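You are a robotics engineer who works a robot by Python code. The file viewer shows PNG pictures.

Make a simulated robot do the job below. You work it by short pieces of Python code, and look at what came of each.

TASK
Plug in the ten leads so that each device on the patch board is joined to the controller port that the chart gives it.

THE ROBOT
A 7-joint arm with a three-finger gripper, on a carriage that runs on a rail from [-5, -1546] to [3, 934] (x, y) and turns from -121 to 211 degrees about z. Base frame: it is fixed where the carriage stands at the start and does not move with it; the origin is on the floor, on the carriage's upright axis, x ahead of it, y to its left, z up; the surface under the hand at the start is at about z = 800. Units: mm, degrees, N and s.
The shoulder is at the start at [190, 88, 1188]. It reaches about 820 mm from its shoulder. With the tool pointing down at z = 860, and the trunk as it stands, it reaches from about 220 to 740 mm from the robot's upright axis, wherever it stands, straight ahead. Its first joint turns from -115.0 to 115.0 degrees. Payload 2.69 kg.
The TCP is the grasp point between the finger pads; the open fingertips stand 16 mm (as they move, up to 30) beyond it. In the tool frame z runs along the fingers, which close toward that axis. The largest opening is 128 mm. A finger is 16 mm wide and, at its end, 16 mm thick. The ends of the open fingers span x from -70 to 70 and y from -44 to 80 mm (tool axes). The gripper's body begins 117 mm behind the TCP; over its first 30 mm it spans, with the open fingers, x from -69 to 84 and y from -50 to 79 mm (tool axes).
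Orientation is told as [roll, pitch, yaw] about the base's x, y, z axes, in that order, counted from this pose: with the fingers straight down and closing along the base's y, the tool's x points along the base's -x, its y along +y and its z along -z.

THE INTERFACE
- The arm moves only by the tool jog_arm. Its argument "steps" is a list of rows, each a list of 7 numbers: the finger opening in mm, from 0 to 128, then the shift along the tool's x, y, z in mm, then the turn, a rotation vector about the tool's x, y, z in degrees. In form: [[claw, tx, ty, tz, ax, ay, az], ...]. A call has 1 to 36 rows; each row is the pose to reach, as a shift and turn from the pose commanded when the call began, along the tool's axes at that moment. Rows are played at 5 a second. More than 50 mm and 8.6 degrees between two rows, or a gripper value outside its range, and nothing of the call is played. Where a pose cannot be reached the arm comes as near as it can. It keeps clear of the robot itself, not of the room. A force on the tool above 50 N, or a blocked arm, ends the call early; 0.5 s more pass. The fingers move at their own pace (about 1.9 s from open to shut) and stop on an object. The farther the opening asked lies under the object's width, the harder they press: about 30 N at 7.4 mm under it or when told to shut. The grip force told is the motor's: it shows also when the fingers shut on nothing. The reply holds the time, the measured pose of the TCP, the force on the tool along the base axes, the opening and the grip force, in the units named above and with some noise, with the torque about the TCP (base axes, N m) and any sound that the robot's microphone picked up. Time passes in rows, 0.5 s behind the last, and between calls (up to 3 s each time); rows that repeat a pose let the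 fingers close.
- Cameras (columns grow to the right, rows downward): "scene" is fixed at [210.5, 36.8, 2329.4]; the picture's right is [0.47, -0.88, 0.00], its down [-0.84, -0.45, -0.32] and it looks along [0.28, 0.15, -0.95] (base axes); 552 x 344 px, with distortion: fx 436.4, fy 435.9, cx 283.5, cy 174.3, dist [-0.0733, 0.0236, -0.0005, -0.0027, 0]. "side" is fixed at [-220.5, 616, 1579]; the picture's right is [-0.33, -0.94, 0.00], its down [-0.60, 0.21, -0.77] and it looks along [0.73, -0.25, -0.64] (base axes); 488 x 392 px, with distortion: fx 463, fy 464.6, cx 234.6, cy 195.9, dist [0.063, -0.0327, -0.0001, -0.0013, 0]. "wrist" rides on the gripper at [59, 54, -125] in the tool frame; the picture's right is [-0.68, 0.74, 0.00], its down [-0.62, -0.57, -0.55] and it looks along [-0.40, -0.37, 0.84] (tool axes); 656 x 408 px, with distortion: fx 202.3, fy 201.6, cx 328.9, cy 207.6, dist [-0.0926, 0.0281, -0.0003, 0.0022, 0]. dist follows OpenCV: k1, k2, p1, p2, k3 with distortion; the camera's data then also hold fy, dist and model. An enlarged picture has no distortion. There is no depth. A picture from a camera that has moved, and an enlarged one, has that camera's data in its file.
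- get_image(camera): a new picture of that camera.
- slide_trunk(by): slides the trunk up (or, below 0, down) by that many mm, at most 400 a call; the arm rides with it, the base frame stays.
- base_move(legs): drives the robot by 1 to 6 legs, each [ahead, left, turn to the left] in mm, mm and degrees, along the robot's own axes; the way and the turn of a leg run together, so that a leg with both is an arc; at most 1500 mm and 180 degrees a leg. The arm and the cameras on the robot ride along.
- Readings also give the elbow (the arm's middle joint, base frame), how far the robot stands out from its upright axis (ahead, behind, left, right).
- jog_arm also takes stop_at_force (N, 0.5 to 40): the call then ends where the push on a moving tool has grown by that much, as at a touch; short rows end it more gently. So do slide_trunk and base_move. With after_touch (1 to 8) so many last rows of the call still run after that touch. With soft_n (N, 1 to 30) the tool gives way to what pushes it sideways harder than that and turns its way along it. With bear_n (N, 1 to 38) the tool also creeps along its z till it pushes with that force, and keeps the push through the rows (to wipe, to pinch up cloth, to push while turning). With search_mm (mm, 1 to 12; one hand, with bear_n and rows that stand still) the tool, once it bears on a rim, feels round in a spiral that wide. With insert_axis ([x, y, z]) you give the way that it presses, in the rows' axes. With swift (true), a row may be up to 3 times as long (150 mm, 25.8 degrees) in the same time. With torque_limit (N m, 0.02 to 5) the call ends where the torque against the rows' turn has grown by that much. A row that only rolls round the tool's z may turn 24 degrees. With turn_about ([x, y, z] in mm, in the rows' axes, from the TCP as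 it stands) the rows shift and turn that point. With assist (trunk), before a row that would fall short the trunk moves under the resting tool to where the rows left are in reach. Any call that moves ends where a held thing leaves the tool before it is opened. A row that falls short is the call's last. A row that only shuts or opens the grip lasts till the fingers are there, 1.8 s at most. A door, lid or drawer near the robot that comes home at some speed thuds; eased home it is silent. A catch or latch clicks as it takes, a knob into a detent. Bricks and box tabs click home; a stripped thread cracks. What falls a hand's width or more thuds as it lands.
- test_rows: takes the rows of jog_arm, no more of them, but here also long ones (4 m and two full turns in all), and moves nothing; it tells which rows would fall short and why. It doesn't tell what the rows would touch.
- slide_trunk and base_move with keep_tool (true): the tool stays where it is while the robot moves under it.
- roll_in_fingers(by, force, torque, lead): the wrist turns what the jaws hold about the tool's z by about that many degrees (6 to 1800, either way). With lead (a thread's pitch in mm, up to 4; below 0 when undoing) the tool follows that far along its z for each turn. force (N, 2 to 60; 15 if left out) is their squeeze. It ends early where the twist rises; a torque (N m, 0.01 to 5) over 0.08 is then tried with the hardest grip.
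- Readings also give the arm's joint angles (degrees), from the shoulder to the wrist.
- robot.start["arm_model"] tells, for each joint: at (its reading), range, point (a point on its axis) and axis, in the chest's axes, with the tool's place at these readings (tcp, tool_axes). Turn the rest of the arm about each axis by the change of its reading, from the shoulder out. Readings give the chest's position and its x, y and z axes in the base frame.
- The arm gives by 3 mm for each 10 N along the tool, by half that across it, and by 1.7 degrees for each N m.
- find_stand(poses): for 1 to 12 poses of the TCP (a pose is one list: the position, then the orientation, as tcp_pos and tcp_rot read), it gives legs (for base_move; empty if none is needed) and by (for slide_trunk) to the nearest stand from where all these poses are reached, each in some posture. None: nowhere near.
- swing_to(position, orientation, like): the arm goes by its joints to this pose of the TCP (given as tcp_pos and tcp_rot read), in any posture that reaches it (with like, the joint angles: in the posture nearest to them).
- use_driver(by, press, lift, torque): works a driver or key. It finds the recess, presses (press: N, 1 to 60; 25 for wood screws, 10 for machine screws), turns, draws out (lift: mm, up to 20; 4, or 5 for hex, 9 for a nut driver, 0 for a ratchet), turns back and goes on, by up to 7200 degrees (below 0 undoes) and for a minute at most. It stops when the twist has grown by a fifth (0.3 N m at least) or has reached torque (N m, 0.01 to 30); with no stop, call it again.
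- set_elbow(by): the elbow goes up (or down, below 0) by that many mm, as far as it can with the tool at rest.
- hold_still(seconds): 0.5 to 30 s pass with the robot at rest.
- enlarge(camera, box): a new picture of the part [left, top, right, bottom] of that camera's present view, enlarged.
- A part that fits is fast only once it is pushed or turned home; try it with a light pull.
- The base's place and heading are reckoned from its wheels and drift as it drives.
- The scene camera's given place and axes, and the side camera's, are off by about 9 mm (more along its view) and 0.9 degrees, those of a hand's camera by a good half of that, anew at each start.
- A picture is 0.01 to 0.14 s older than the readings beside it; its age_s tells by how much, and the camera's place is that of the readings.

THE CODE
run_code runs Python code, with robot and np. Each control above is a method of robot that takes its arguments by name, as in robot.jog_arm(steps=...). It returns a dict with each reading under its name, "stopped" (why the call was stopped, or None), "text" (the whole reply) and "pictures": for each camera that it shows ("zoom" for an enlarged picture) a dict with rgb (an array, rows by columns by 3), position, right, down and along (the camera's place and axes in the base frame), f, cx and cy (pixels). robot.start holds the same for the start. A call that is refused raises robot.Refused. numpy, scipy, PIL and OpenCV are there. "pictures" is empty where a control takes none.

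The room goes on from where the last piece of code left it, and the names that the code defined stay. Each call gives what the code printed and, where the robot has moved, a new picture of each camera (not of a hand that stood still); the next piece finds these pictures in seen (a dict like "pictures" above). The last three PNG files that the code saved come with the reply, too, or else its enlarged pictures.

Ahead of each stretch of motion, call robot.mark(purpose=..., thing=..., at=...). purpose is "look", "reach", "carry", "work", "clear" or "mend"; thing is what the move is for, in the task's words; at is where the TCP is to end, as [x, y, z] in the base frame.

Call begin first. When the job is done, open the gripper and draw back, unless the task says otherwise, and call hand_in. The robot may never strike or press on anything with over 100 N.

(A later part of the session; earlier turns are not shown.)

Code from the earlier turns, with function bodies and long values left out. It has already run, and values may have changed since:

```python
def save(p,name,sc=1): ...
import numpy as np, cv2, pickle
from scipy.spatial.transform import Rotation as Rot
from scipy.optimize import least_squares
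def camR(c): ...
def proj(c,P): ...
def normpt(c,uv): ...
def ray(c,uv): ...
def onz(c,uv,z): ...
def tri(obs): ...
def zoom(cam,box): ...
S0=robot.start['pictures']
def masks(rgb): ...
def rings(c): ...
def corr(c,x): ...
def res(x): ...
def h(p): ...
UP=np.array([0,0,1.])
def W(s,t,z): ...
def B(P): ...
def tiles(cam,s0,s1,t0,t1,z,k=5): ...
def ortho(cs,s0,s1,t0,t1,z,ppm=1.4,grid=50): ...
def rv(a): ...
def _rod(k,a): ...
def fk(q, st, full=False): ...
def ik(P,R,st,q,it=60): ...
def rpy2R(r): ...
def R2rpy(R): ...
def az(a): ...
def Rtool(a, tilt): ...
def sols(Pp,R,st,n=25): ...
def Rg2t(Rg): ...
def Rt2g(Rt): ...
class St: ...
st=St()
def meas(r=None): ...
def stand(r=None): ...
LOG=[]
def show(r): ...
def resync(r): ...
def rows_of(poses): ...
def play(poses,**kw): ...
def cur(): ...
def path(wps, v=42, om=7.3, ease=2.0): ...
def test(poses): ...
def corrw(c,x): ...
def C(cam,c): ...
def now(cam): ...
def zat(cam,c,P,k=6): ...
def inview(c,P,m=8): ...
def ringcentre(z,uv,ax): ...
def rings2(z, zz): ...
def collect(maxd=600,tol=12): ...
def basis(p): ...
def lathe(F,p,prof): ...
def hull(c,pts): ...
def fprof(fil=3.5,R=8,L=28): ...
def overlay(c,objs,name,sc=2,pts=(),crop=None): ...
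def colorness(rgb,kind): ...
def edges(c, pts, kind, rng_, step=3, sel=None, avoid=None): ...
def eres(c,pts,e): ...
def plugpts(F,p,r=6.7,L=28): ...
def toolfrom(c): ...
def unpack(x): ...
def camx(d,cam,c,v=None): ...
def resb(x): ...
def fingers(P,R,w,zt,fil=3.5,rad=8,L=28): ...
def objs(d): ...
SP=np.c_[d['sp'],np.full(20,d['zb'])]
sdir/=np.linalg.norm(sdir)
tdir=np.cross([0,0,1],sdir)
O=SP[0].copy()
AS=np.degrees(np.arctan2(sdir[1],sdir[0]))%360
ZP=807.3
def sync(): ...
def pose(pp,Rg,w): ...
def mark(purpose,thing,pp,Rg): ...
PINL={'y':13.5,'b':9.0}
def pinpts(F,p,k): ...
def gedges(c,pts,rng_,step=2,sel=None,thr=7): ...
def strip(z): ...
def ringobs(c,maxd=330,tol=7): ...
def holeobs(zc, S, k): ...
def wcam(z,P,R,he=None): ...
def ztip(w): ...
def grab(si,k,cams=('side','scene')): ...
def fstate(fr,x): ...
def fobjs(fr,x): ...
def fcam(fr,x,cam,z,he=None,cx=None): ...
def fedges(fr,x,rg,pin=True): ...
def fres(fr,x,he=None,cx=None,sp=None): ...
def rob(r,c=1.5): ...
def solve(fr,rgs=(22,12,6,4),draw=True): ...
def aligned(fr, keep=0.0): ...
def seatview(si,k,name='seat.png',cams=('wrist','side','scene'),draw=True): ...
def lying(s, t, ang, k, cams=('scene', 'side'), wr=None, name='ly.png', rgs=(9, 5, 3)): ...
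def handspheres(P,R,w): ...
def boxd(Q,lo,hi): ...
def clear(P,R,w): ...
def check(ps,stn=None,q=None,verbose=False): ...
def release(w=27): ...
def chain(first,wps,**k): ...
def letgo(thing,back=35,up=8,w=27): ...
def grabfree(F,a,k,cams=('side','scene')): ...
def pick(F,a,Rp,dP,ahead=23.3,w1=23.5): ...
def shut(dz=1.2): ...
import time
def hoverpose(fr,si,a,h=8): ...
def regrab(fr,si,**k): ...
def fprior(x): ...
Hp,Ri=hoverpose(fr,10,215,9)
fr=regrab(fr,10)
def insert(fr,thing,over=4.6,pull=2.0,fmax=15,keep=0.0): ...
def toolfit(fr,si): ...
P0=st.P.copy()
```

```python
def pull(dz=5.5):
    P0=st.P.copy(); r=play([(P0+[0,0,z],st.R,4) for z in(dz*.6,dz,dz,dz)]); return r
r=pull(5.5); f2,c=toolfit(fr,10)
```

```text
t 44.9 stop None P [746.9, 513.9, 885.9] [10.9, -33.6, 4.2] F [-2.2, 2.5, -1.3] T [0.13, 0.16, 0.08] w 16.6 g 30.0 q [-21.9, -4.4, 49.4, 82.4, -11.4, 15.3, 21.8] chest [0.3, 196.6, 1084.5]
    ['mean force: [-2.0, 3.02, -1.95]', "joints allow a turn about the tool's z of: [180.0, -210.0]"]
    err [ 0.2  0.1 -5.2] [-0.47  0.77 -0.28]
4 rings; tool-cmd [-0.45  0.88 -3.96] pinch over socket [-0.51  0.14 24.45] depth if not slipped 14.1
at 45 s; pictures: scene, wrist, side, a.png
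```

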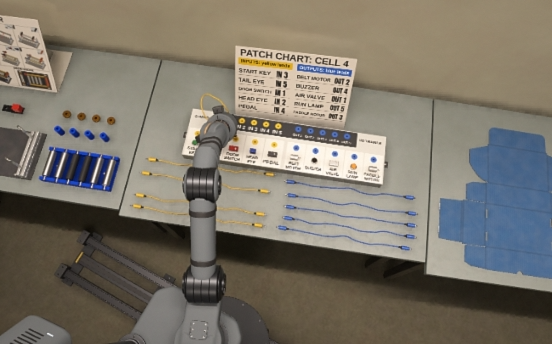

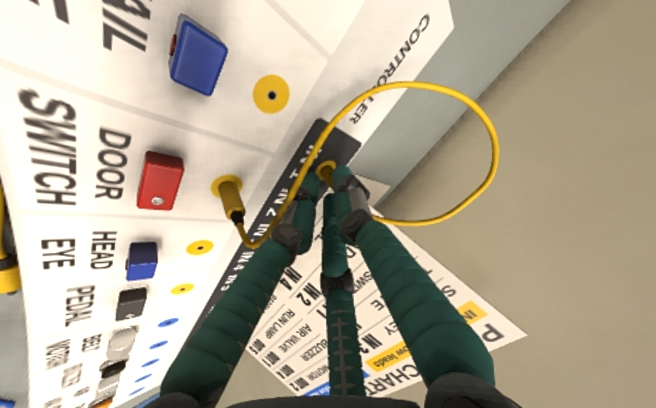

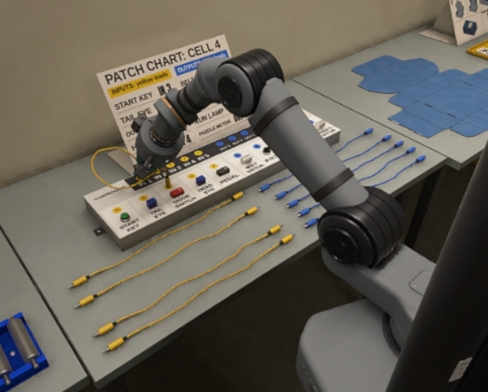

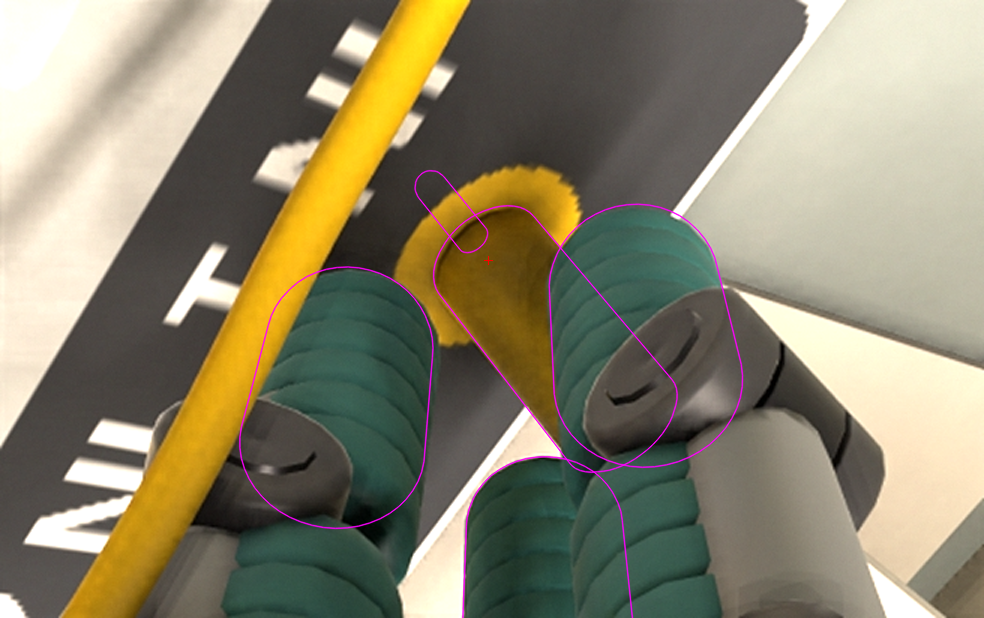

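```python
PLUGGED=[2,10]
letgo('yellow lead in IN 1',back=55,up=15,w=28)
def overview(s0=-220,s1=480,side=[60,90,330,330]):
    T=tiles('scene',s0,s1,-350,230,820,k=4); save(ortho(T,s0,s1,-350,230,ZP,ppm=1.4),'top.png')
    save(zoom('side',side),'side.png',2)
overview()
F,a0,_=lying(-177,-255,180,'y',name=None)
```

```text
t 47.2 stop None P [718.8, 499.0, 951.6] [10.4, -33.7, 4.4] F [0.3, 0.6, 0.7] T [-0.03, -0.04, 0.02] w 27.9 g 0.0 q [-21.9, -4.7, 36.8, 90.6, -12.8, 20.2, 20.5] chest [0.4, 196.1, 1084.5]
    ["joints allow a turn about the tool's z of: [180.0, -200.0]"]
    err [ 1.68 -1.73  1.01] [-0.88  0.64 -0.36]
plug front [-177.31 -256.07  806.93] heading 179.0 az 108.2 pitch -1.2 [64, 68]
at 47 s; pictures: scene, wrist, side, top.png, side.png
```

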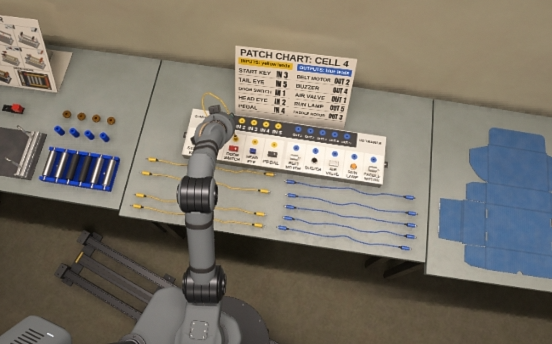

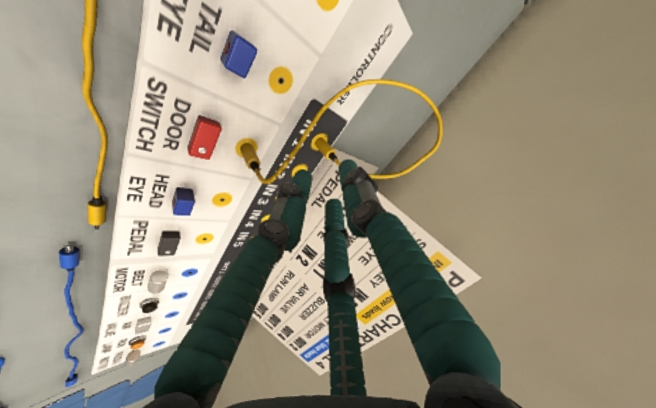

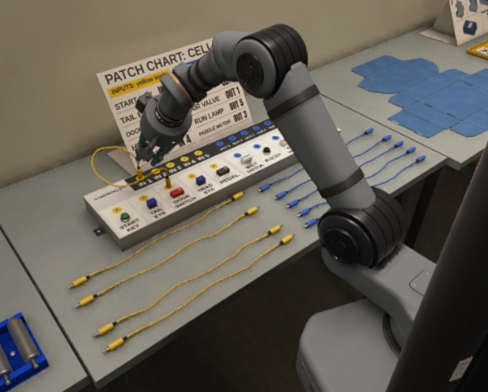

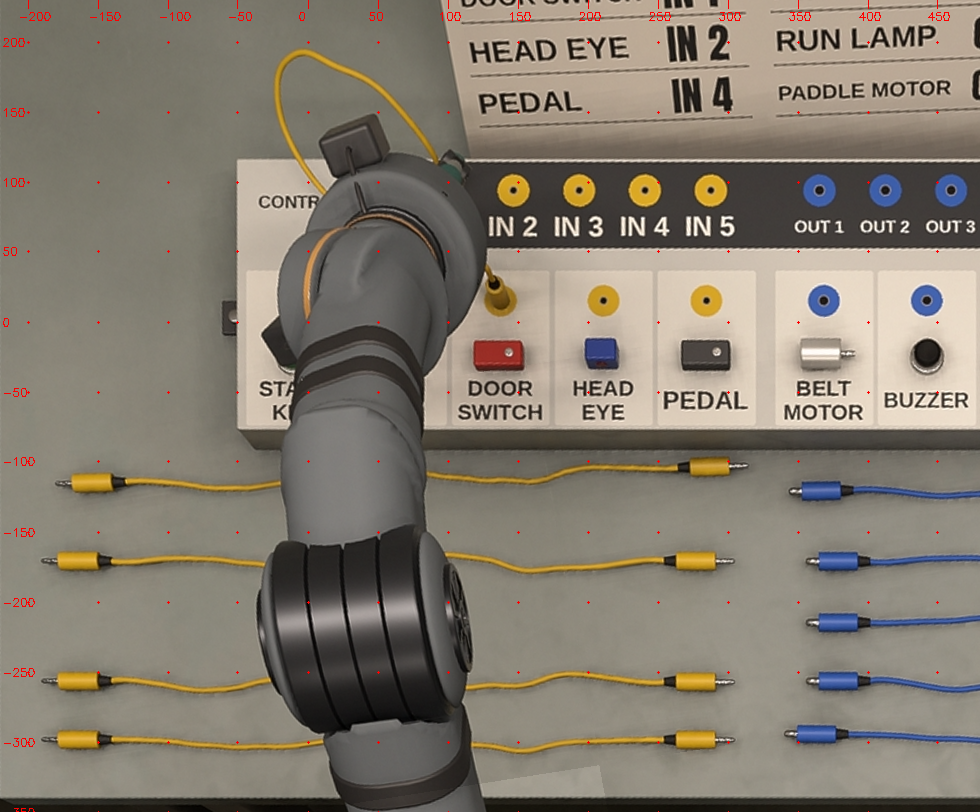

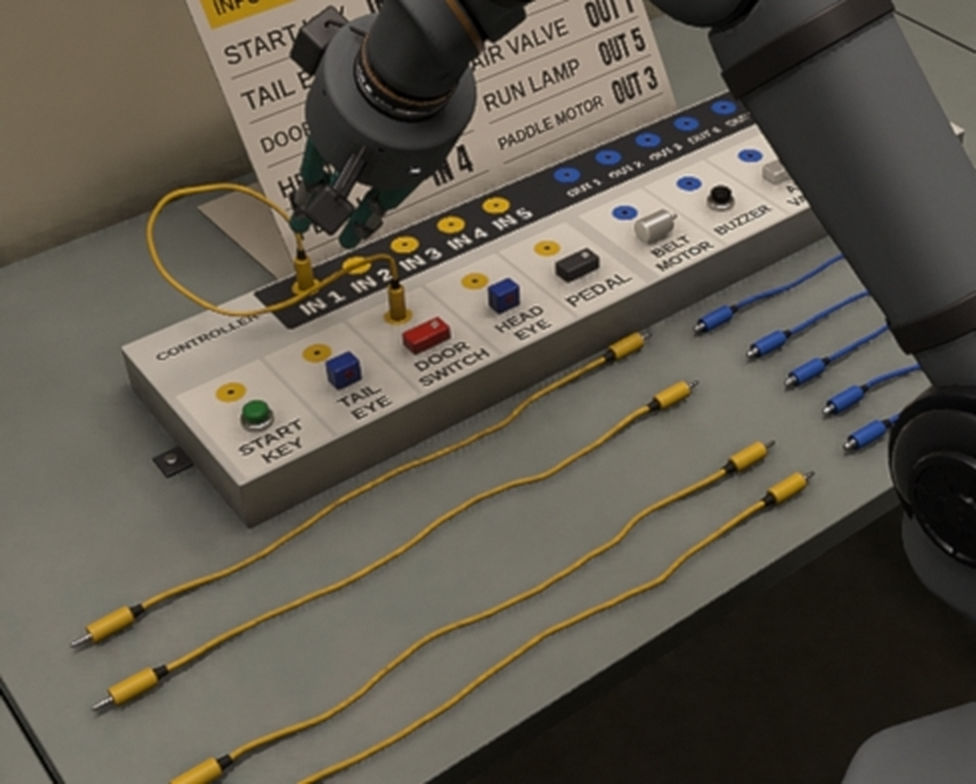

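```python
def skew(v):
    v=np.asarray(v); S=np.zeros(v.shape[:-1]+(3,3)); S[...,0,1]=-v[...,2]; S[...,0,2]=v[...,1]; S[...,1,0]=v[...,2]; S[...,1,2]=-v[...,0]; S[...,2,0]=-v[...,1]; S[...,2,1]=v[...,0]; return S
DEVS=B(SP[:10])[:,0]
def sdbox(Q,lo,hi):
    lo=np.array(lo,float); hi=np.array(hi,float); c=(lo+hi)/2; hh=(hi-lo)/2; d=np.abs(Q-c)-hh; o=np.maximum(d,0); no=np.linalg.norm(o,axis=1)
    n=np.where(no[:,None]>1e-9,o/np.maximum(no,1e-9)[:,None],np.eye(3)[d.argmax(1)])*np.sign(Q-c); return no+np.minimum(d.max(1),0),n
RBW=np.array([sdir,tdir,UP])
class Rod:
    # quasi-static chain in board coordinates; local z runs from the held plug to the far plug
    def __init__(s,p0,p1,par,n=24):
        s.n=n; s.par=par; d=np.array(p1,float)-p0; s.l=np.linalg.norm(d)/n*1.003; z=d/np.linalg.norm(d); y=np.array([0,0,1.]); R=np.c_[np.cross(y,z),y,z]
        s.R=np.repeat(R[None],n+2,0); s.p0=np.array(p0,float); s.fix=None; s.plugs=[]; s.om=np.zeros(3*(n+1)); s.hand=None
    def copy(s):
        import copy; return copy.deepcopy(s)
    def nodes(s): return s.p0+np.vstack([np.zeros(3),np.cumsum(s.R[1:-1,:,2]*s.l,0)])
    def far(s):
        z=s.R[-1][:,2]; return s.nodes()[-1]+36.7*z,z
    def step(s,pn,Rn,dt,hand=None):
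        n=s.n; P=s.par; X=s.nodes(); zf=s.R[-1][:,2]; m=n+1
        wb=Rot.from_matrix(Rn@s.R[0].T).as_rotvec()/dt; vb=(pn-s.p0)/dt
        th=Rot.from_matrix(np.einsum('nji,njk->nik',s.R[:-1],s.R[1:])).as_rotvec(); k=P['Lg']**3/s.l; Kl=np.tile([k,k,k*P['gj']],(m,1)); Kl[[0,-1]]*=P.get('end',1)
        f=-np.einsum('nij,nj->ni',s.R[:-1],Kl*th).ravel(); Kw=np.einsum('nij,nj,nkj->nik',s.R[:-1],Kl,s.R[:-1])
        A=np.zeros((m,3,m,3)); A[np.arange(m),:,np.arange(m),:]=Kw*(dt+P['tau']); A=A.reshape(3*m,3*m)
        def jac(Y,b): return (-skew(Y[:,None,:]-X[None])*(np.arange(m)[None]<=b[:,None])[...,None,None]).transpose(0,2,1,3).reshape(len(Y),3,3*m)
        Cm=np.vstack([(X[:-1]+X[1:])/2,X[-1]+22*zf]); Wt=np.r_[np.full(n,s.l),P['Wp']]; J=jac(Cm,np.arange(m)); f-=(J[:,2,:]*Wt[:,None]).sum(0)
        v0=vb+np.cross(wb,Cm-s.p0); c=Wt*P.get('air',2e-4); Jf=J.reshape(-1,3*m); cc=np.repeat(c,3); A+=Jf.T@(Jf*cc[:,None]); f-=Jf.T@(cc*v0.ravel())
        if s.fix is not None:
            Y=np.array([X[-1],X[-1]+30*zf,X[-1]+30*s.R[-1][:,0]]); J=jac(Y,np.full(3,n)).reshape(-1,3*m); v0=(vb+np.cross(wb,Y-s.p0)).ravel(); kf=3000.
            A+=kf*dt*J.T@J; f+=kf*J.T@((s.fix-Y).ravel()-dt*v0)
        Y=np.vstack([X[1:],Cm[:-1],X[-1]+13*zf,X[-1]+33*zf,X[-1]+46*zf]); b=np.r_[np.arange(n),np.arange(n),n,n,n]; rad=np.r_[np.full(2*n,2.),6.3,6.3,2]
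        if s.fix is not None: Y,b,rad=Y[:-3],b[:-3],rad[:-3]
        cs=[]; N=len(Y); zero=np.zeros((N,3))
        def add(d,nn,vel=zero,mu=1.):
            i=np.where(d-rad<6)[0]
            if len(i): cs.append((i,(d-rad)[i],nn[i],vel[i],np.full(len(i),mu)))
        add(*sdbox(Y,[-900,-340,700],[1500,500,801])); add(*sdbox(Y,[-41,-90,700],[696,99,845.2]))
        sd=DEVS[np.abs(Y[:,:1]-DEVS).argmin(1)]; add(*sdbox(Y-np.c_[sd,0*sd,0*sd],[-14,-48,800],[14,-27,862]))
        nn=np.array([0,-.848,.53]); add(np.where((Y[:,0]>114)&(Y[:,0]<531)&(Y[:,2]<1064),(Y-[116,110,839])@nn,99),np.tile(nn,(N,1)))
        for q in s.plugs:
            dv=Y-np.c_[np.full(N,q[0]),np.full(N,q[1]),np.clip(Y[:,2],845,868)]; dd=np.linalg.norm(dv,axis=1); add(dd-6.3,dv/dd[:,None])
        if hand is not None and s.hand is not None:
            H,hr=s.hand; dv=Y[:,None]-H[None]; dd=np.linalg.norm(dv,axis=2); j=(dd-hr).argmin(1); ii=np.arange(N)
            add(np.where(b>0,dd[ii,j]-hr[j],99),dv[ii,j]/dd[ii,j][:,None],((hand[0]-H)/dt)[j],1.)
        s.hand=hand; om=s.om
        if cs:
            i,gap,nn,vo,mu=[np.concatenate(a) for a in zip(*cs)]; Yc=Y[i]-nn*rad[i,None]; J=jac(Yc,b[i]); v0=vb+np.cross(wb,Yc-s.p0)-vo
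            mu=mu*np.where(b[i]==n,P['mup'],P['mu']); kn=400.; Jn=np.einsum('ci,cij->cj',nn,J); vn0=(nn*v0).sum(1); Tt=np.eye(3)-nn[:,:,None]*nn[:,None,:]; Jt=Tt@J; vt0=np.einsum('cij,cj->ci',Tt,v0); Jtf=Jt.reshape(-1,3*m)
            act=gap<0.05; fn=np.maximum(-gap,0)*kn; vt=np.linalg.norm(vt0+Jt@om,axis=1)
            for it in range(7):
                D=np.repeat(mu*np.minimum(fn,3000)/np.maximum(vt,0.3),3); a=act*kn
                om=np.linalg.solve(A+dt*Jn.T@(Jn*a[:,None])+Jtf.T@(Jtf*D[:,None]),f-Jn.T@(a*(gap+dt*vn0))-Jtf.T@(D*vt0.ravel()))
                g2=gap+dt*(vn0+Jn@om); fn=.5*fn+.5*np.maximum(-g2,0)*kn*act; act=g2<0; vt=np.linalg.norm(vt0+Jt@om,axis=1)
        else: om=np.linalg.solve(A,f)
        s.om=om; wabs=wb+np.cumsum(om.reshape(m,3),0); s.R[1:]=Rot.from_rotvec(wabs*dt).as_matrix()@s.R[1:]; s.R[0]=Rn; s.p0=np.array(pn)
    def carry(s,ps,P0,R0,sub=14,settle=25,trace=None):
        # ps: tool poses (base frame); the held plug rides with the tool from (P0,R0)
        def tb(P,R): return B(P)[0],RBW@R
        Pb,Rb=tb(P0,R0); rp=Rb.T@(s.p0-Pb); rR=Rb.T@s.R[0]; seq=[(P0,R0,16)]+list(ps)+[ps[-1]]*int(np.ceil(settle/sub)); s.hand=None
        for (Pa,Ra,_),(Pc,Rc,_) in zip(seq[:-1],seq[1:]):
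            dr=Rot.from_matrix(Rc@Ra.T).as_rotvec()
            for a in np.arange(1,sub+1)/sub:
                Pi=Pa+a*(Pc-Pa); Ri=Rot.from_rotvec(a*dr).as_matrix()@Ra; Pb,Rb=tb(Pi,Ri); H,hr=handspheres(Pi,Ri,15.5)
                s.step(Pb+Rb@rp,Rb@rR,0.2/sub,(B(H),hr))
            if trace is not None: trace.append((s.nodes(),)+s.far())
        return s
    def rest(s,k=20):
        for _ in range(k): s.step(s.p0,s.R[0],0.02)
        return s
def plan_from(P,R,w,wps,**k):
    sv=(st.P,st.R,st.w); st.P,st.R,st.w=P,R,w; ps=path(wps,**k); st.P,st.R,st.w=sv; return ps
def trial1(par):
    rod=Rod([-140,-213,807.3],[253,-213,807.3],par).rest(10); pp=W(-153,-213,807.9); P0,R0,_=pose(pp,Rtool(AS-180,55),4); S=SP[2]
    ps=plan_from(P0,R0,4,[(pp+[0,0,35]+6*sdir,Rtool(109,52),4),(W(-30,-135,975),Rtool(122,14),4),(W(120,-18,940),Rtool(142,-30),4),(S+[0,0,48],Rtool(144,-35),4)])
    ps+=[pose(S+[0,0,z],Rtool(144,-35),4) for z in(42,36,30,24)]
    return rod.carry(ps,P0,R0)
t0=time.time(); par=dict(Lg=62,gj=1.,Wp=200,mu=.8,mup=.8,tau=0.03); rod=trial1(par); print(time.time()-t0)
F_,z_=rod.far(); print(F_,np.degrees(np.arctan2(z_[1],z_[0]))); print(rod.nodes()[::2])
print([(r['time'],list(r['pictures'])) for r in LOG][:9])
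```

```text
2.185065507888794
[ 288.94 -215.9   807.36] 4.466331487264047
[[ 143.79    0.34  882.2 ]
 [ 155.68  -12.06  909.34]
 [ 173.11  -38.59  913.51]
 [ 179.66  -63.61  894.17]
 [ 171.81  -79.43  866.72]
 [ 156.17  -91.95  840.71]
 [ 140.72 -110.57  818.71]
 [ 132.95 -139.32  805.63]
 [ 139.3  -171.14  802.87]
 [ 158.82 -197.32  802.98]
 [ 187.38 -213.23  802.98]
 [ 219.61 -219.06  804.06]
 [ 252.36 -218.75  806.36]]
[(1.9, []), (4.0, []), (8.0, []), (11.2, []), (12.3, []), (16.1, []), (20.2, []), (21.3, []), (22.0, [])]
at 47 s; pictures: none, as the robot has not moved
```

```python
import os, multiprocessing as mp; print(os.cpu_count(), len(os.sched_getaffinity(0)))
camS=C('scene',strip(S0['scene'])); camD=C('side',strip(zoom('side',[165,130,305,260])))
top1=np.array([(133,28),(133,45),(148,61),(170,68),(195,64),(215,52),(232,30),(238,10),(243,-20),(250,-55),(248,-90),(238,-120),(240,-150),(245,-175),(255,-197),(268,-213)],float)
sid1=h(np.array([(72,290),(88,190),(105,150),(130,120),(185,88),(250,90),(300,128),(350,215),(400,300),(430,360),(445,425),(490,485),(550,530),(600,548),(645,557)],float))
def toW(Q): return O+np.atleast_2d(Q)@RBW
def topview(Q): return B(onz(camS,proj(camS,toW(Q)),ZP))[:,:2]
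def pdist(A,L):
    a,b=L[:-1],L[1:]; d=b-a; t=np.clip(((A[:,None]-a)*d).sum(2)/(d*d).sum(1),0,1); return np.linalg.norm(A[:,None]-(a+t[...,None]*d),axis=2).min(1)
def score1(par):
    try: rod=trial1(par)
    except Exception as e: return 1e3,None
    X=rod.nodes(); F_,z_=rod.far(); e1=pdist(topview(X),top1).mean(); e2=pdist(proj(camD,toW(X)),sid1).mean()*1150/camD['f']; ang=np.degrees(np.arctan2(z_[1],z_[0]))
    return e1+e2+.2*abs(ang+50),(round(e1,1),round(e2,1),F_[:2].round(0),round(ang))
rng=np.random.default_rng(1); out=[]; t0=time.time()
while time.time()-t0<150:
    par=dict(Lg=rng.uniform(55,110),gj=float(np.exp(rng.uniform(np.log(.2),np.log(1.5)))),Wp=float(np.exp(rng.uniform(np.log(30),np.log(500)))),mu=rng.uniform(.3,1),mup=rng.uniform(.3,1),tau=float(np.exp(rng.uniform(np.log(.02),np.log(1)))))
    out.append((*score1(par),par))
out.sort(key=lambda a:a[0]); print(len(out))
for o in out[:12]: print(round(o[0],1),o[1],{k:round(v,2) for k,v in o[2].items()})
```

```text
2 2
61
25.3 (np.float64(13.9), np.float64(10.2), array([ 288., -230.]), -44) {'Lg': 109.95, 'gj': 0.34, 'Wp': 326.98, 'mu': 0.72, 'mup': 0.86, 'tau': 0.24}
27.1 (np.float64(15.2), np.float64(10.9), array([ 279., -232.]), -45) {'Lg': 107.48, 'gj': 1.0, 'Wp': 198.47, 'mu': 0.89, 'mup': 0.96, 'tau': 0.02}
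32.4 (np.float64(14.8), np.float64(11.0), array([ 267., -290.]), -83) {'Lg': 93.38, 'gj': 0.26, 'Wp': 86.46, 'mu': 0.59, 'mup': 0.77, 'tau': 0.12}
33.2 (np.float64(14.3), np.float64(10.9), array([ 246., -290.]), -90) {'Lg': 90.51, 'gj': 1.35, 'Wp': 80.17, 'mu': 0.83, 'mup': 0.35, 'tau': 0.04}
35.6 (np.float64(15.2), np.float64(11.6), array([ 251., -284.]), -94) {'Lg': 96.15, 'gj': 0.49, 'Wp': 54.05, 'mu': 0.93, 'mup': 0.31, 'tau': 0.07}
36.6 (np.float64(17.8), np.float64(16.2), array([ 298., -227.]), -37) {'Lg': 108.44, 'gj': 0.95, 'Wp': 277.82, 'mu': 0.83, 'mup': 0.72, 'tau': 0.72}
41.8 (np.float64(18.3), np.float64(14.3), array([ 258., -285.]), -96) {'Lg': 92.93, 'gj': 0.55, 'Wp': 37.27, 'mu': 0.64, 'mup': 0.45, 'tau': 0.03}
46.0 (np.float64(23.5), np.float64(18.5), array([ 286., -229.]), -30) {'Lg': 102.7, 'gj': 0.71, 'Wp': 293.19, 'mu': 0.54, 'mup': 0.68, 'tau': 0.04}
47.2 (np.float64(22.1), np.float64(17.1), array([ 289., -266.]), -90) {'Lg': 104.21, 'gj': 0.47, 'Wp': 157.54, 'mu': 0.32, 'mup': 0.77, 'tau': 0.73}
48.7 (np.float64(21.8), np.float64(17.0), array([ 268., -266.]), -100) {'Lg': 100.44, 'gj': 0.23, 'Wp': 38.97, 'mu': 0.97, 'mup': 0.83, 'tau': 0.07}
53.5 (np.float64(26.7), np.float64(21.7), array([ 288., -230.]), -25) {'Lg': 100.48, 'gj': 1.19, 'Wp': 192.3, 'mu': 0.47, 'mup': 0.84, 'tau': 0.05}
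55.2 (np.float64(28.2), np.float64(25.0), array([ 293., -251.]), -40) {'Lg': 89.75, 'gj': 0.69, 'Wp': 32.83, 'mu': 0.87, 'mup': 0.85, 'tau': 0.72}
at 47 s; pictures: 279_zoom.png
```

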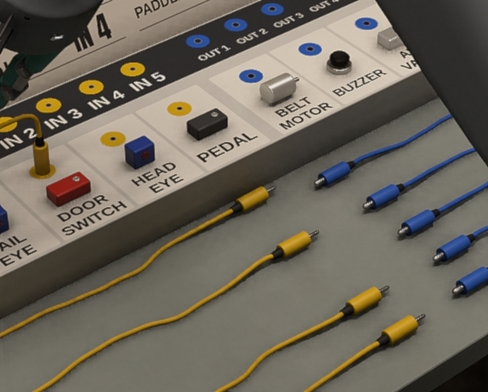

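```python
import inspect, types
def step2(s,pn,Rn,dt,hand=None):
    n=s.n; P=s.par; X=s.nodes(); zf=s.R[-1][:,2]; m=n+1
    wb=Rot.from_matrix(Rn@s.R[0].T).as_rotvec()/dt; vb=(pn-s.p0)/dt
    th=Rot.from_matrix(np.einsum('nji,njk->nik',s.R[:-1],s.R[1:])).as_rotvec(); k=P['Lg']**3/s.l; Kl=np.tile([k,k,k*P['gj']],(m,1)); Kl[[0,-1]]*=P.get('end',1)
    f=-np.einsum('nij,nj->ni',s.R[:-1],Kl*th).ravel(); Kw=np.einsum('nij,nj,nkj->nik',s.R[:-1],Kl,s.R[:-1])
    A=np.zeros((m,3,m,3)); A[np.arange(m),:,np.arange(m),:]=Kw*(dt+P['tau']); A=A.reshape(3*m,3*m)
    def jac(Y,b): return (-skew(Y[:,None,:]-X[None])*(np.arange(m)[None]<=b[:,None])[...,None,None]).transpose(0,2,1,3).reshape(len(Y),3,3*m)
    Cm=np.vstack([(X[:-1]+X[1:])/2,X[-1]+22*zf]); Wt=np.r_[np.full(n,s.l),P['Wp']]; J=jac(Cm,np.arange(m)); f-=(J[:,2,:]*Wt[:,None]).sum(0)
    v0=vb+np.cross(wb,Cm-s.p0); c=Wt*P.get('air',2e-4); Jf=J.reshape(-1,3*m); cc=np.repeat(c,3); A+=Jf.T@(Jf*cc[:,None]); f-=Jf.T@(cc*v0.ravel())
    if s.fix is not None:
        Y=np.array([X[-1],X[-1]+30*zf,X[-1]+30*s.R[-1][:,0]]); J=jac(Y,np.full(3,n)).reshape(-1,3*m); v0=(vb+np.cross(wb,Y-s.p0)).ravel(); kf=3000.
        A+=kf*dt*J.T@J; f+=kf*J.T@((s.fix-Y).ravel()-dt*v0)
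    Y=np.vstack([X[1:],Cm[:-1],X[-1]+13*zf,X[-1]+33*zf,X[-1]+46*zf]); b=np.r_[np.arange(n),np.arange(n),n,n,n]; rad=np.r_[np.full(2*n,2.),6.3,6.3,2]
    if s.fix is not None: Y,b,rad=Y[:-3],b[:-3],rad[:-3]
    cs=[]; N=len(Y); zero=np.zeros((N,3))
    def add(d,nn,vel=zero,mu=1.):
        i=np.where(d-rad<6)[0]
        if len(i): cs.append((i,(d-rad)[i],nn[i],vel[i],np.full(len(i),mu)))
    add(*sdbox(Y,[-900,-340,700],[1500,500,801])); add(*sdbox(Y,[-41,-90,700],[696,99,845.2]))
    sd=DEVS[np.abs(Y[:,:1]-DEVS).argmin(1)]; add(*sdbox(Y-np.c_[sd,0*sd,0*sd],[-14,-48,800],[14,-27,862]))
    nn=np.array([0,-.848,.53]); add(np.where((Y[:,0]>114)&(Y[:,0]<531)&(Y[:,2]<1064),(Y-[116,110,839])@nn,99),np.tile(nn,(N,1)))
    for q in s.plugs:
        dv=Y-np.c_[np.full(N,q[0]),np.full(N,q[1]),np.clip(Y[:,2],845,868)]; dd=np.linalg.norm(dv,axis=1); add(dd-6.3,dv/dd[:,None])
    if hand is not None and s.hand is not None:
        H,hr=s.hand; dv=Y[:,None]-H[None]; dd=np.linalg.norm(dv,axis=2); j=(dd-hr).argmin(1); ii=np.arange(N)
        add(np.where(b>0,dd[ii,j]-hr[j],99),dv[ii,j]/dd[ii,j][:,None],((hand[0]-H)/dt)[j],1.)
    s.hand=hand; om=s.om; tf=P.get('tf',0); di=np.arange(3*m)
    if cs:
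        i,gap,nn,vo,mu=[np.concatenate(a) for a in zip(*cs)]; Yc=Y[i]-nn*rad[i,None]; J=jac(Yc,b[i]); v0=vb+np.cross(wb,Yc-s.p0)-vo
        mu=mu*np.where(b[i]==n,P['mup'],P['mu']); kn=400.; Jn=np.einsum('ci,cij->cj',nn,J); vn0=(nn*v0).sum(1); Tt=np.eye(3)-nn[:,:,None]*nn[:,None,:]; Jt=Tt@J; vt0=np.einsum('cij,cj->ci',Tt,v0); Jtf=Jt.reshape(-1,3*m)
        act=gap<0.05; fn=np.maximum(-gap,0)*kn; vt=np.linalg.norm(vt0+Jt@om,axis=1)
    for it in range(6):
        A2=A.copy(); A2[di,di]+=np.repeat(tf/np.maximum(np.linalg.norm(om.reshape(m,3),axis=1),0.01),3)
        if cs:
            D=np.repeat(mu*np.minimum(fn,3000)/np.maximum(vt,0.3),3); a=act*kn
            om=np.linalg.solve(A2+dt*Jn.T@(Jn*a[:,None])+Jtf.T@(Jtf*D[:,None]),f-Jn.T@(a*(gap+dt*vn0))-Jtf.T@(D*vt0.ravel()))
            g2=gap+dt*(vn0+Jn@om); fn=.5*fn+.5*np.maximum(-g2,0)*kn*act; act=g2<0; vt=np.linalg.norm(vt0+Jt@om,axis=1)
        else: om=np.linalg.solve(A2,f)
    s.om=om; wabs=wb+np.cumsum(om.reshape(m,3),0); s.R[1:]=Rot.from_rotvec(wabs*dt).as_matrix()@s.R[1:]; s.R[0]=Rn; s.p0=np.array(pn)
Rod.step=step2
def flip(rod):
    r=rod.copy(); r.p0=rod.nodes()[-1]; r.R=rod.R[::-1]@np.diag([1,-1,-1.]); r.om=r.om*0; r.hand=None
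    X=r.nodes(); r.fix=np.array([X[-1],X[-1]+30*r.R[-1][:,2],X[-1]+30*r.R[-1][:,0]]); r.plugs=rod.plugs+[X[-1][:2]]; return r
def morph(r,F,ang,k=25):
    # bring the held end to where the plug really lies (F: front face, board coordinates)
    z=-np.array([np.cos(np.radians(ang)),np.sin(np.radians(ang)),0]); p1=F+36.7*z; p0=r.p0.copy(); R0=r.R[0].copy(); ax=np.cross(R0[:,2],z); rvv=ax/max(np.linalg.norm(ax),1e-9)*np.arccos(np.clip(R0[:,2]@z,-1,1))
    for a in np.arange(1,k+1)/k: r.step(p0+a*(p1-p0),Rot.from_rotvec(a*rvv).as_matrix()@R0,0.03)
    return r
HP1,RI1=Hp.copy(),Ri.copy()
def trial2(rod):
    r=morph(flip(rod),np.array([291,-243,807.3]),-50); a=239.; pp=W(291,-243,807.9)-24.8*az(a); P0,R0,_=pose(pp,Rtool(a+9,55),4)
    ps=plan_from(P0,R0,4,[(pp+[0,0,40]-8*az(a),Rtool(a+10,50),4),(W(190,-120,990),Rtool(235,8),4),(W(115,40,985),Rtool(217,-28),4),(HP1+[0,0,30],RI1,4),(HP1,RI1,4)])
    ps+=[pose(HP1-[0,0,z],RI1,4) for z in(7,15,22)]
    return r.carry(ps,P0,R0).rest(50)
camD2=C('side',strip(zoom('side',[60,90,330,330])))
sid2=h(np.array([(300,250),(290,215),(260,192),(215,185),(170,198),(150,230),(160,268),(190,298),(230,313),(280,308),(320,290),(350,265),(380,256),(395,268),(397,285)],float))
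top2=np.array([(97,108),(90,118),(60,160),(30,182),(-3,194),(-20,178),(-18,140),(10,95),(70,60),(128,38)],float)
def score(par):
    try: rod=trial1(par); r2=trial2(rod)
    except Exception as e: return 1e3,str(e),par
    X=rod.nodes(); F_,z_=rod.far(); e1=pdist(topview(X),top1).mean(); e2=pdist(proj(camD,toW(X)),sid1).mean()*1150/camD['f']; ang=np.degrees(np.arctan2(z_[1],z_[0]))
    X=r2.nodes(); e3=pdist(topview(X),top2).mean(); e4=pdist(proj(camD2,toW(X)),sid2).mean()*1150/camD2['f']
    return float(e1+e2+.2*abs(ang+50)+.6*(e3+e4)),[round(float(v),1) for v in(e1,e2,e3,e4,*F_[:2],ang)],par
LO=dict(Lg=50,gj=.15,Wp=30,mu=.25,mup=.25,tau=.02,tf=100,end=.5); HI=dict(Lg=125,gj=1.5,Wp=600,mu=1.1,mup=1.1,tau=1.,tf=5000,end=2.5)
def rnd(): return {k:float(np.exp(rng.uniform(np.log(LO[k]),np.log(HI[k])))) for k in LO}
RES=[]; t0=time.time()
while time.time()-t0<240: RES.append(score(rnd()))
RES.sort(key=lambda a:a[0]); print(len(RES))
for o in RES[:10]: print(round(o[0],1),o[1],{k:round(v,2) for k,v in o[2].items()})
```

```text
55
47.3 [20.5, 17.5, 8.1, 5.9, 281.4, -281.5, -54.8] {'Lg': 95.98, 'gj': 1.12, 'Wp': 67.72, 'mu': 0.67, 'mup': 0.99, 'tau': 0.02, 'tf': 2480.6, 'end': 0.73}
60.7 [21.1, 16.8, 8.2, 17.1, 287.7, -235.9, -88.4] {'Lg': 111.09, 'gj': 1.11, 'Wp': 119.31, 'mu': 0.69, 'mup': 0.9, 'tau': 0.09, 'tf': 1619.36, 'end': 1.68}
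82.5 [36.0, 29.2, 5.9, 7.1, 302.3, -282.2, -97.1] {'Lg': 105.26, 'gj': 1.43, 'Wp': 54.19, 'mu': 0.51, 'mup': 0.44, 'tau': 0.22, 'tf': 266.14, 'end': 0.59}
91.1 [33.8, 27.5, 25.1, 7.9, 289.9, -290.1, -99.9] {'Lg': 103.44, 'gj': 0.31, 'Wp': 274.06, 'mu': 0.43, 'mup': 0.39, 'tau': 0.09, 'tf': 192.97, 'end': 0.56}
100.1 [33.8, 27.0, 9.4, 37.8, 282.5, -242.3, -104.5] {'Lg': 117.26, 'gj': 0.26, 'Wp': 263.65, 'mu': 0.51, 'mup': 0.8, 'tau': 0.08, 'tf': 834.55, 'end': 0.9}
103.4 [43.7, 34.8, 10.9, 15.7, 327.2, -246.0, -94.4] {'Lg': 114.92, 'gj': 0.85, 'Wp': 51.02, 'mu': 0.85, 'mup': 0.39, 'tau': 0.24, 'tf': 402.8, 'end': 0.71}
104.6 [36.7, 31.3, 36.5, 22.6, 285.6, -280.1, -44.3] {'Lg': 86.49, 'gj': 0.47, 'Wp': 103.6, 'mu': 0.69, 'mup': 0.41, 'tau': 0.21, 'tf': 1729.02, 'end': 0.62}
106.9 [35.5, 30.1, 38.0, 24.8, 254.9, -328.9, -68.5] {'Lg': 66.74, 'gj': 0.79, 'Wp': 33.35, 'mu': 0.26, 'mup': 0.27, 'tau': 0.6, 'tf': 368.98, 'end': 0.84}
108.7 [11.3, 10.9, 73.3, 68.4, 315.5, -260.7, -42.3] {'Lg': 104.18, 'gj': 0.66, 'Wp': 331.1, 'mu': 0.45, 'mup': 0.49, 'tau': 0.74, 'tf': 132.14, 'end': 0.64}
110.4 [36.2, 31.9, 35.4, 24.9, 304.0, -233.4, -19.0] {'Lg': 80.89, 'gj': 0.52, 'Wp': 132.8, 'mu': 0.34, 'mup': 0.48, 'tau': 0.6, 'tf': 448.7, 'end': 1.13}
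at 47 s; pictures: 280_zoom.png
```

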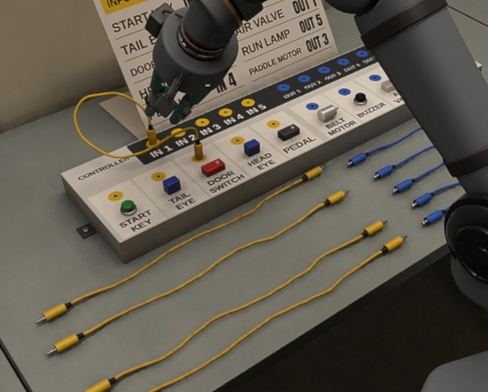

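```python
def mutate(p,sg): return {k:float(np.clip(p[k]*np.exp(rng.normal()*sg*np.log(HI[k]/LO[k])),LO[k]*.5,HI[k]*1.3)) for k in LO}
RES.append(score(dict(Lg=104,gj=1.1,Wp=280,mu=.75,mup=.85,tau=.1,tf=600,end=.7)))
t0=time.time()
while time.time()-t0<280:
    RES.sort(key=lambda a:a[0]); RES.append(score(mutate(RES[int(min(rng.exponential(1.5),6))][2],.11)))
RES.sort(key=lambda a:a[0]); print(len(RES))
for o in RES[:10]: print(round(o[0],1),o[1],{k:round(v,2) for k,v in o[2].items()})
```

```text
118
26.8 [4.7, 4.9, 6.5, 18.4, 282.4, -231.6, -61.9] {'Lg': 109.62, 'gj': 0.9, 'Wp': 88.29, 'mu': 0.64, 'mup': 1.42, 'tau': 0.02, 'tf': 887.76, 'end': 1.64}
27.4 [4.2, 4.3, 8.9, 18.0, 283.0, -234.4, -64.0] {'Lg': 114.08, 'gj': 1.26, 'Wp': 38.57, 'mu': 0.89, 'mup': 1.43, 'tau': 0.02, 'tf': 934.85, 'end': 0.99}
29.5 [9.5, 7.9, 6.7, 8.6, 275.0, -274.3, -64.4] {'Lg': 100.63, 'gj': 1.04, 'Wp': 61.24, 'mu': 0.64, 'mup': 1.43, 'tau': 0.02, 'tf': 926.24, 'end': 1.05}
29.5 [9.6, 7.8, 7.6, 9.1, 279.4, -270.2, -60.4] {'Lg': 104.18, 'gj': 1.17, 'Wp': 81.61, 'mu': 0.61, 'mup': 1.41, 'tau': 0.02, 'tf': 880.62, 'end': 0.84}
31.6 [10.8, 8.6, 6.8, 5.9, 265.3, -287.1, -72.8] {'Lg': 96.34, 'gj': 1.17, 'Wp': 44.23, 'mu': 0.72, 'mup': 1.21, 'tau': 0.03, 'tf': 1242.75, 'end': 0.76}
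31.9 [8.8, 7.1, 9.9, 15.3, 282.4, -232.2, -54.3] {'Lg': 109.01, 'gj': 1.7, 'Wp': 96.85, 'mu': 0.56, 'mup': 1.29, 'tau': 0.03, 'tf': 1043.75, 'end': 1.29}
33.0 [10.9, 8.8, 10.2, 8.7, 279.0, -271.2, -59.9] {'Lg': 100.03, 'gj': 1.41, 'Wp': 67.67, 'mu': 0.57, 'mup': 1.42, 'tau': 0.03, 'tf': 800.67, 'end': 1.1}
33.6 [10.3, 7.9, 11.0, 7.6, 265.6, -277.8, -71.0] {'Lg': 95.16, 'gj': 1.39, 'Wp': 32.44, 'mu': 0.69, 'mup': 1.43, 'tau': 0.04, 'tf': 577.21, 'end': 1.4}
33.7 [9.5, 7.4, 9.2, 17.7, 282.9, -231.4, -53.6] {'Lg': 110.7, 'gj': 1.39, 'Wp': 95.54, 'mu': 0.59, 'mup': 1.43, 'tau': 0.02, 'tf': 1218.52, 'end': 1.26}
35.5 [13.0, 10.2, 7.4, 6.2, 273.0, -294.7, -70.4] {'Lg': 97.82, 'gj': 1.0, 'Wp': 81.32, 'mu': 0.58, 'mup': 1.02, 'tau': 0.03, 'tf': 1344.57, 'end': 0.63}
at 47 s; pictures: none, as the robot has not moved
```

```python
ENS=[RES[0][2],RES[3][2],RES[4][2]]
def wp(s,t,z,a,tl,w=4): return (W(s,t,z),Rtool(a,tl),w)
def first_wps(pp,a,si,lean,mids):
    return [(pp+[0,0,32]-5*az(a),Rtool(a,52),4)]+[wp(*m) for m in mids]+[(SP[si]+[0,0,75],Rtool(lean,-34),4),(SP[si]+[0,0,46],Rtool(lean,-35),4)]
def simfirst(held,far,si,lean,mids,par):
    # held, far: (s,t) of the boots' ends
    rod=Rod([*held,807.3],[*far,807.3],par).rest(6); rod.plugs=[b[:2] for b in B(SP[PLUGGED])]
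    d_=np.array(held,float)-far; a=AS+np.degrees(np.arctan2(d_[1],d_[0])); a%=360; pp=W(*held,807.9)+12*az(a); P0,R0,_=pose(pp,Rtool(a,55),4)
    ps=plan_from(P0,R0,4,first_wps(pp,a,si,lean,mids))+[pose(SP[si]+[0,0,z],Rtool(lean,-35),4) for z in(38,31,24)]
    return rod.carry(ps,P0,R0).rest(15)
def second_wps(pp,a,si,lean,mids,Hp=None,Ri=None):
    if Hp is None: Hp,Ri=SP[si]+[0,0,46],Rtool(lean,-35)
    return [(pp+[0,0,38]-8*az(a),Rtool(a,50),4)]+[wp(*m) for m in mids]+[(Hp+[0,0,30],Ri,4),(Hp,Ri,4)]
def simsecond(rod,si,lean,mids):
    F_,z_=rod.far(); r=flip(rod); a=(AS+np.degrees(np.arctan2(z_[1],z_[0])))%360; pp=W(*F_[:2],807.9)-24.5*az(a); P0,R0,_=pose(pp,Rtool(a,55),4)
    ps=plan_from(P0,R0,4,second_wps(pp,a,si,lean,mids))+[pose(SP[si]+[0,0,z],Rtool(lean,-35),4) for z in(38,31,24)]
    r.carry(ps,P0,R0); r.held=r.nodes(); return r.rest(40)
def farinfo(rod):
    F_,z_=rod.far(); ang=np.degrees(np.arctan2(z_[1],z_[0])); a=AS+ang; wr=W(*F_[:2],808)-24*az(a)-247*az(a)
    return 'front (%.0f,%.0f,%.0f) heading %.0f wrist x %.0f y %.0f'%(*F_,ang,wr[0],wr[1])
def drawrods(groups,name='sim.png',s0=-260,s1=900,ppm=1.25):
    im=np.full((int(640*ppm),int((s1-s0)*ppm),3),200,np.uint8); px=lambda q:np.round(np.c_[(np.atleast_2d(q)[:,0]-s0)*ppm,(260-np.atleast_2d(q)[:,1])*ppm]).astype(np.int32)
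    for bx in([-41,-90,696,99],[114,110,531,255],[-215,-340,875,259]): cv2.rectangle(im,tuple(px(bx[:2])[0].tolist()),tuple(px(bx[2:])[0].tolist()),(90,90,90),1)
    for j,b in enumerate(B(SP)): cv2.circle(im,tuple(px(b)[0].tolist()),9,(0,0,0),-1 if j in PLUGGED else 1)
    cols=[(200,0,0),(0,120,0),(0,0,220),(160,0,160),(0,130,130),(120,80,0)]
    for g,rods in enumerate(groups):
        for r in rods:
            X=r.nodes(); cv2.polylines(im,[px(X)],False,cols[g%6],1,cv2.LINE_AA)
            for q in X[3:-1:6]: cv2.putText(im,'%d'%(q[2]-845),tuple(px(q)[0].tolist()),0,.33,cols[g%6],1)
            if r.fix is None: F_,z_=r.far(); cv2.line(im,tuple(px(X[-1])[0].tolist()),tuple(px(F_)[0].tolist()),cols[g%6],4)
    save(im,name)
m1=[(240,-130,935,272,10)]
A1=[simfirst((253,-256),(-140,-256),3,254,m1,p) for p in ENS]
for r in A1: print(farinfo(r))
A2=[simsecond(r,11,205,[(30,-110,985,165,8),(140,45,990,200,-28)]) for r in A1]
A3=[simsecond(r,11,170,[(30,-110,985,150,8),(140,45,990,168,-28)]) for r in A1]
drawrods([A1,A2,A3],s1=500,ppm=1.4)
```

```text
front (-80,-217,807) heading -134 wrist x 675 y 492
front (-87,-227,809) heading -133 wrist x 665 y 498
front (-80,-232,808) heading -129 wrist x 669 y 508
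at 47 s; pictures: sim.png
```

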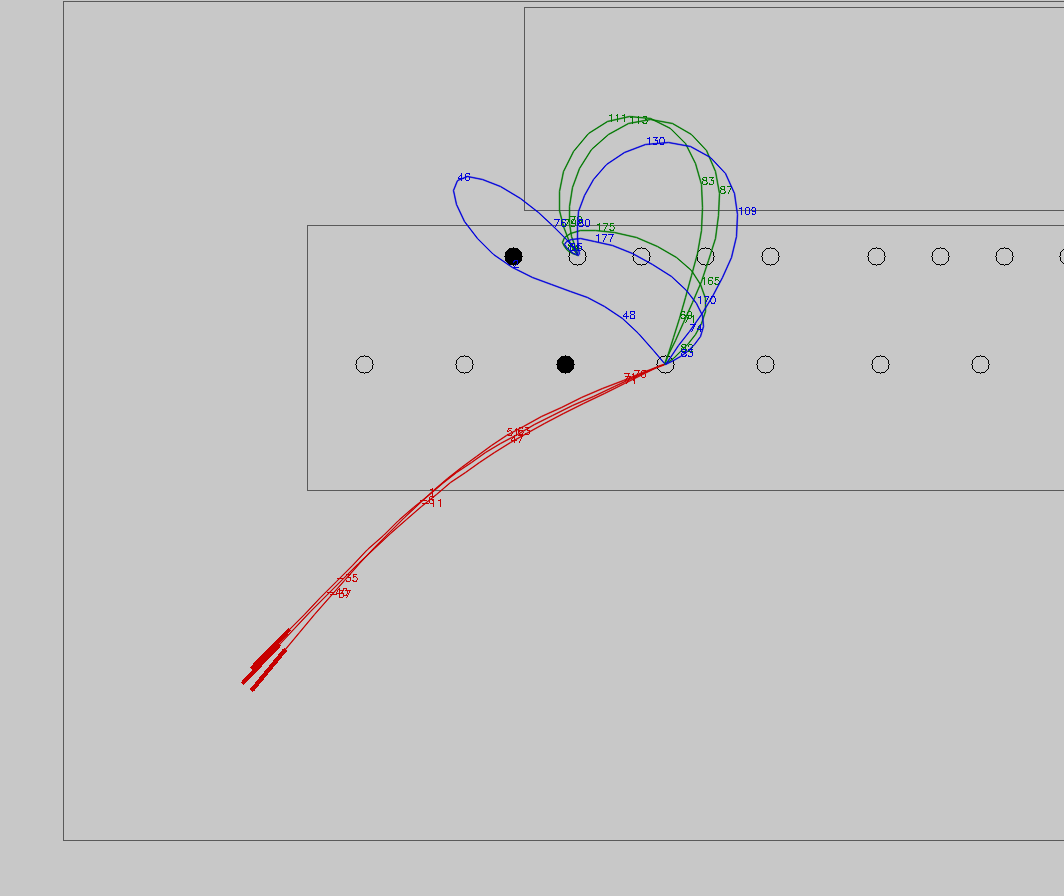

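```python
G_=[]
for nm,lean,m in [('low',265,[(245,-150,880,283,35),(225,-60,915,270,-5)]),('late pitch',265,[(250,-160,870,289,50),(225,-60,915,275,20)]),('right first',265,[(320,-190,880,289,35),(270,-60,915,275,-10)]),('yaw+',265,[(250,-160,880,320,40),(225,-60,915,300,0)]),('high',254,[(240,-130,1020,272,10)])]:
    A=[simfirst((253,-256),(-140,-256),3,lean,m,p) for p in ENS]; G_.append(A); print(nm,[farinfo(r) for r in A])
drawrods(G_,s1=500,ppm=1.4)
```

```text
low ['front (-84,-215,807) heading -136 wrist x 671 y 487', 'front (-90,-226,809) heading -136 wrist x 660 y 492', 'front (-85,-231,809) heading -132 wrist x 664 y 501']
late pitch ['front (-84,-214,807) heading -136 wrist x 671 y 486', 'front (-90,-226,809) heading -135 wrist x 660 y 492', 'front (-85,-231,809) heading -132 wrist x 664 y 501']
right first ['front (-57,-246,807) heading -129 wrist x 665 y 484', 'front (-63,-256,809) heading -128 wrist x 654 y 490', 'front (-56,-262,809) heading -125 wrist x 656 y 496']
yaw+ ['front (-81,-219,807) heading -135 wrist x 670 y 487', 'front (-88,-229,809) heading -135 wrist x 660 y 493', 'front (-82,-234,810) heading -131 wrist x 663 y 500']
high ['front (-62,-214,807) heading -124 wrist x 700 y 521', 'front (-68,-229,807) heading -126 wrist x 681 y 511', 'front (-64,-229,807) heading -124 wrist x 685 y 517']
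at 47 s; pictures: sim.png
```

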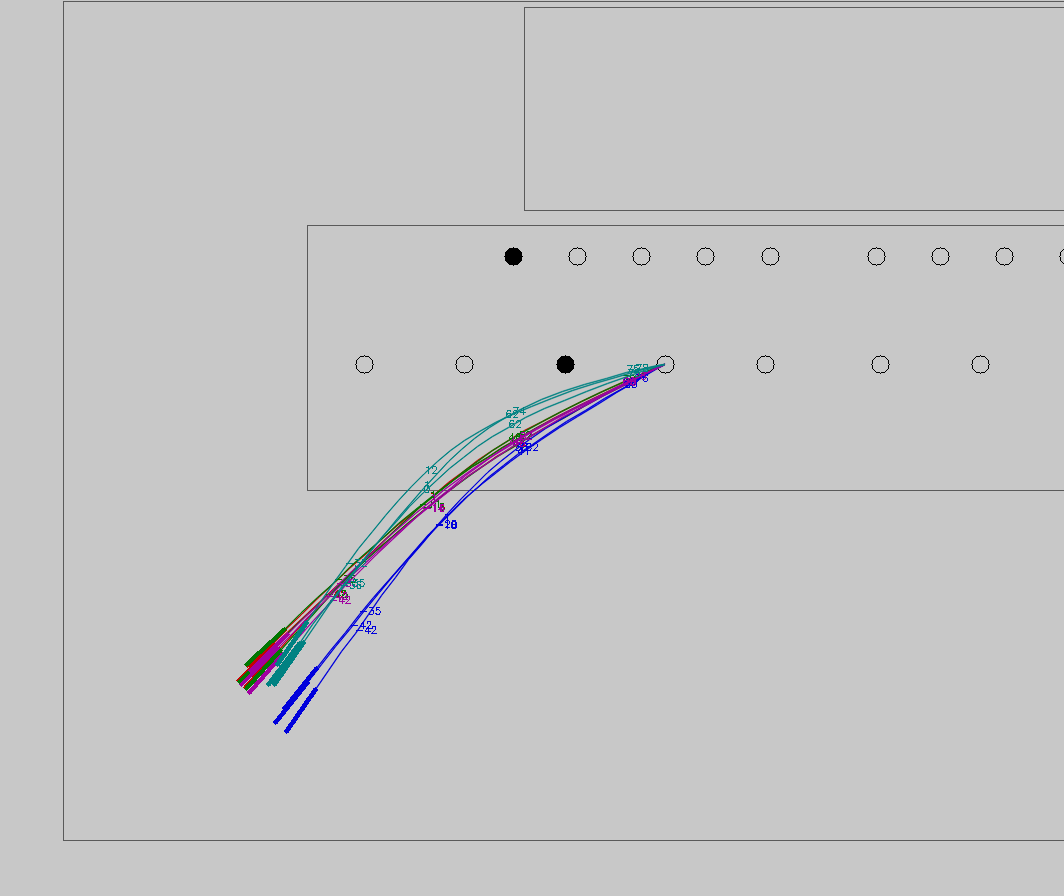

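```python
m1=[(245,-150,880,283,35),(225,-60,915,270,-5)]
A1=[simfirst((253,-256),(-140,-256),3,262,m1,p) for p in ENS]
G_=[]
for nm,lean,m in [('a',235,[(30,-110,985,175,8),(140,45,990,225,-28)]),('b',235,[(60,-130,985,185,8),(200,0,1040,235,-25),(175,70,975,235,-33)]),('c',205,[(0,-100,960,165,8),(90,40,970,195,-25)]),('d',150,[(0,-100,960,150,8),(90,40,970,150,-25)])]:
    G_.append([simsecond(r,11,lean,m) for r in A1])
drawrods(G_,s0=-100,s1=450,ppm=1.6)
```

```text
at 47 s; pictures: sim.png
```

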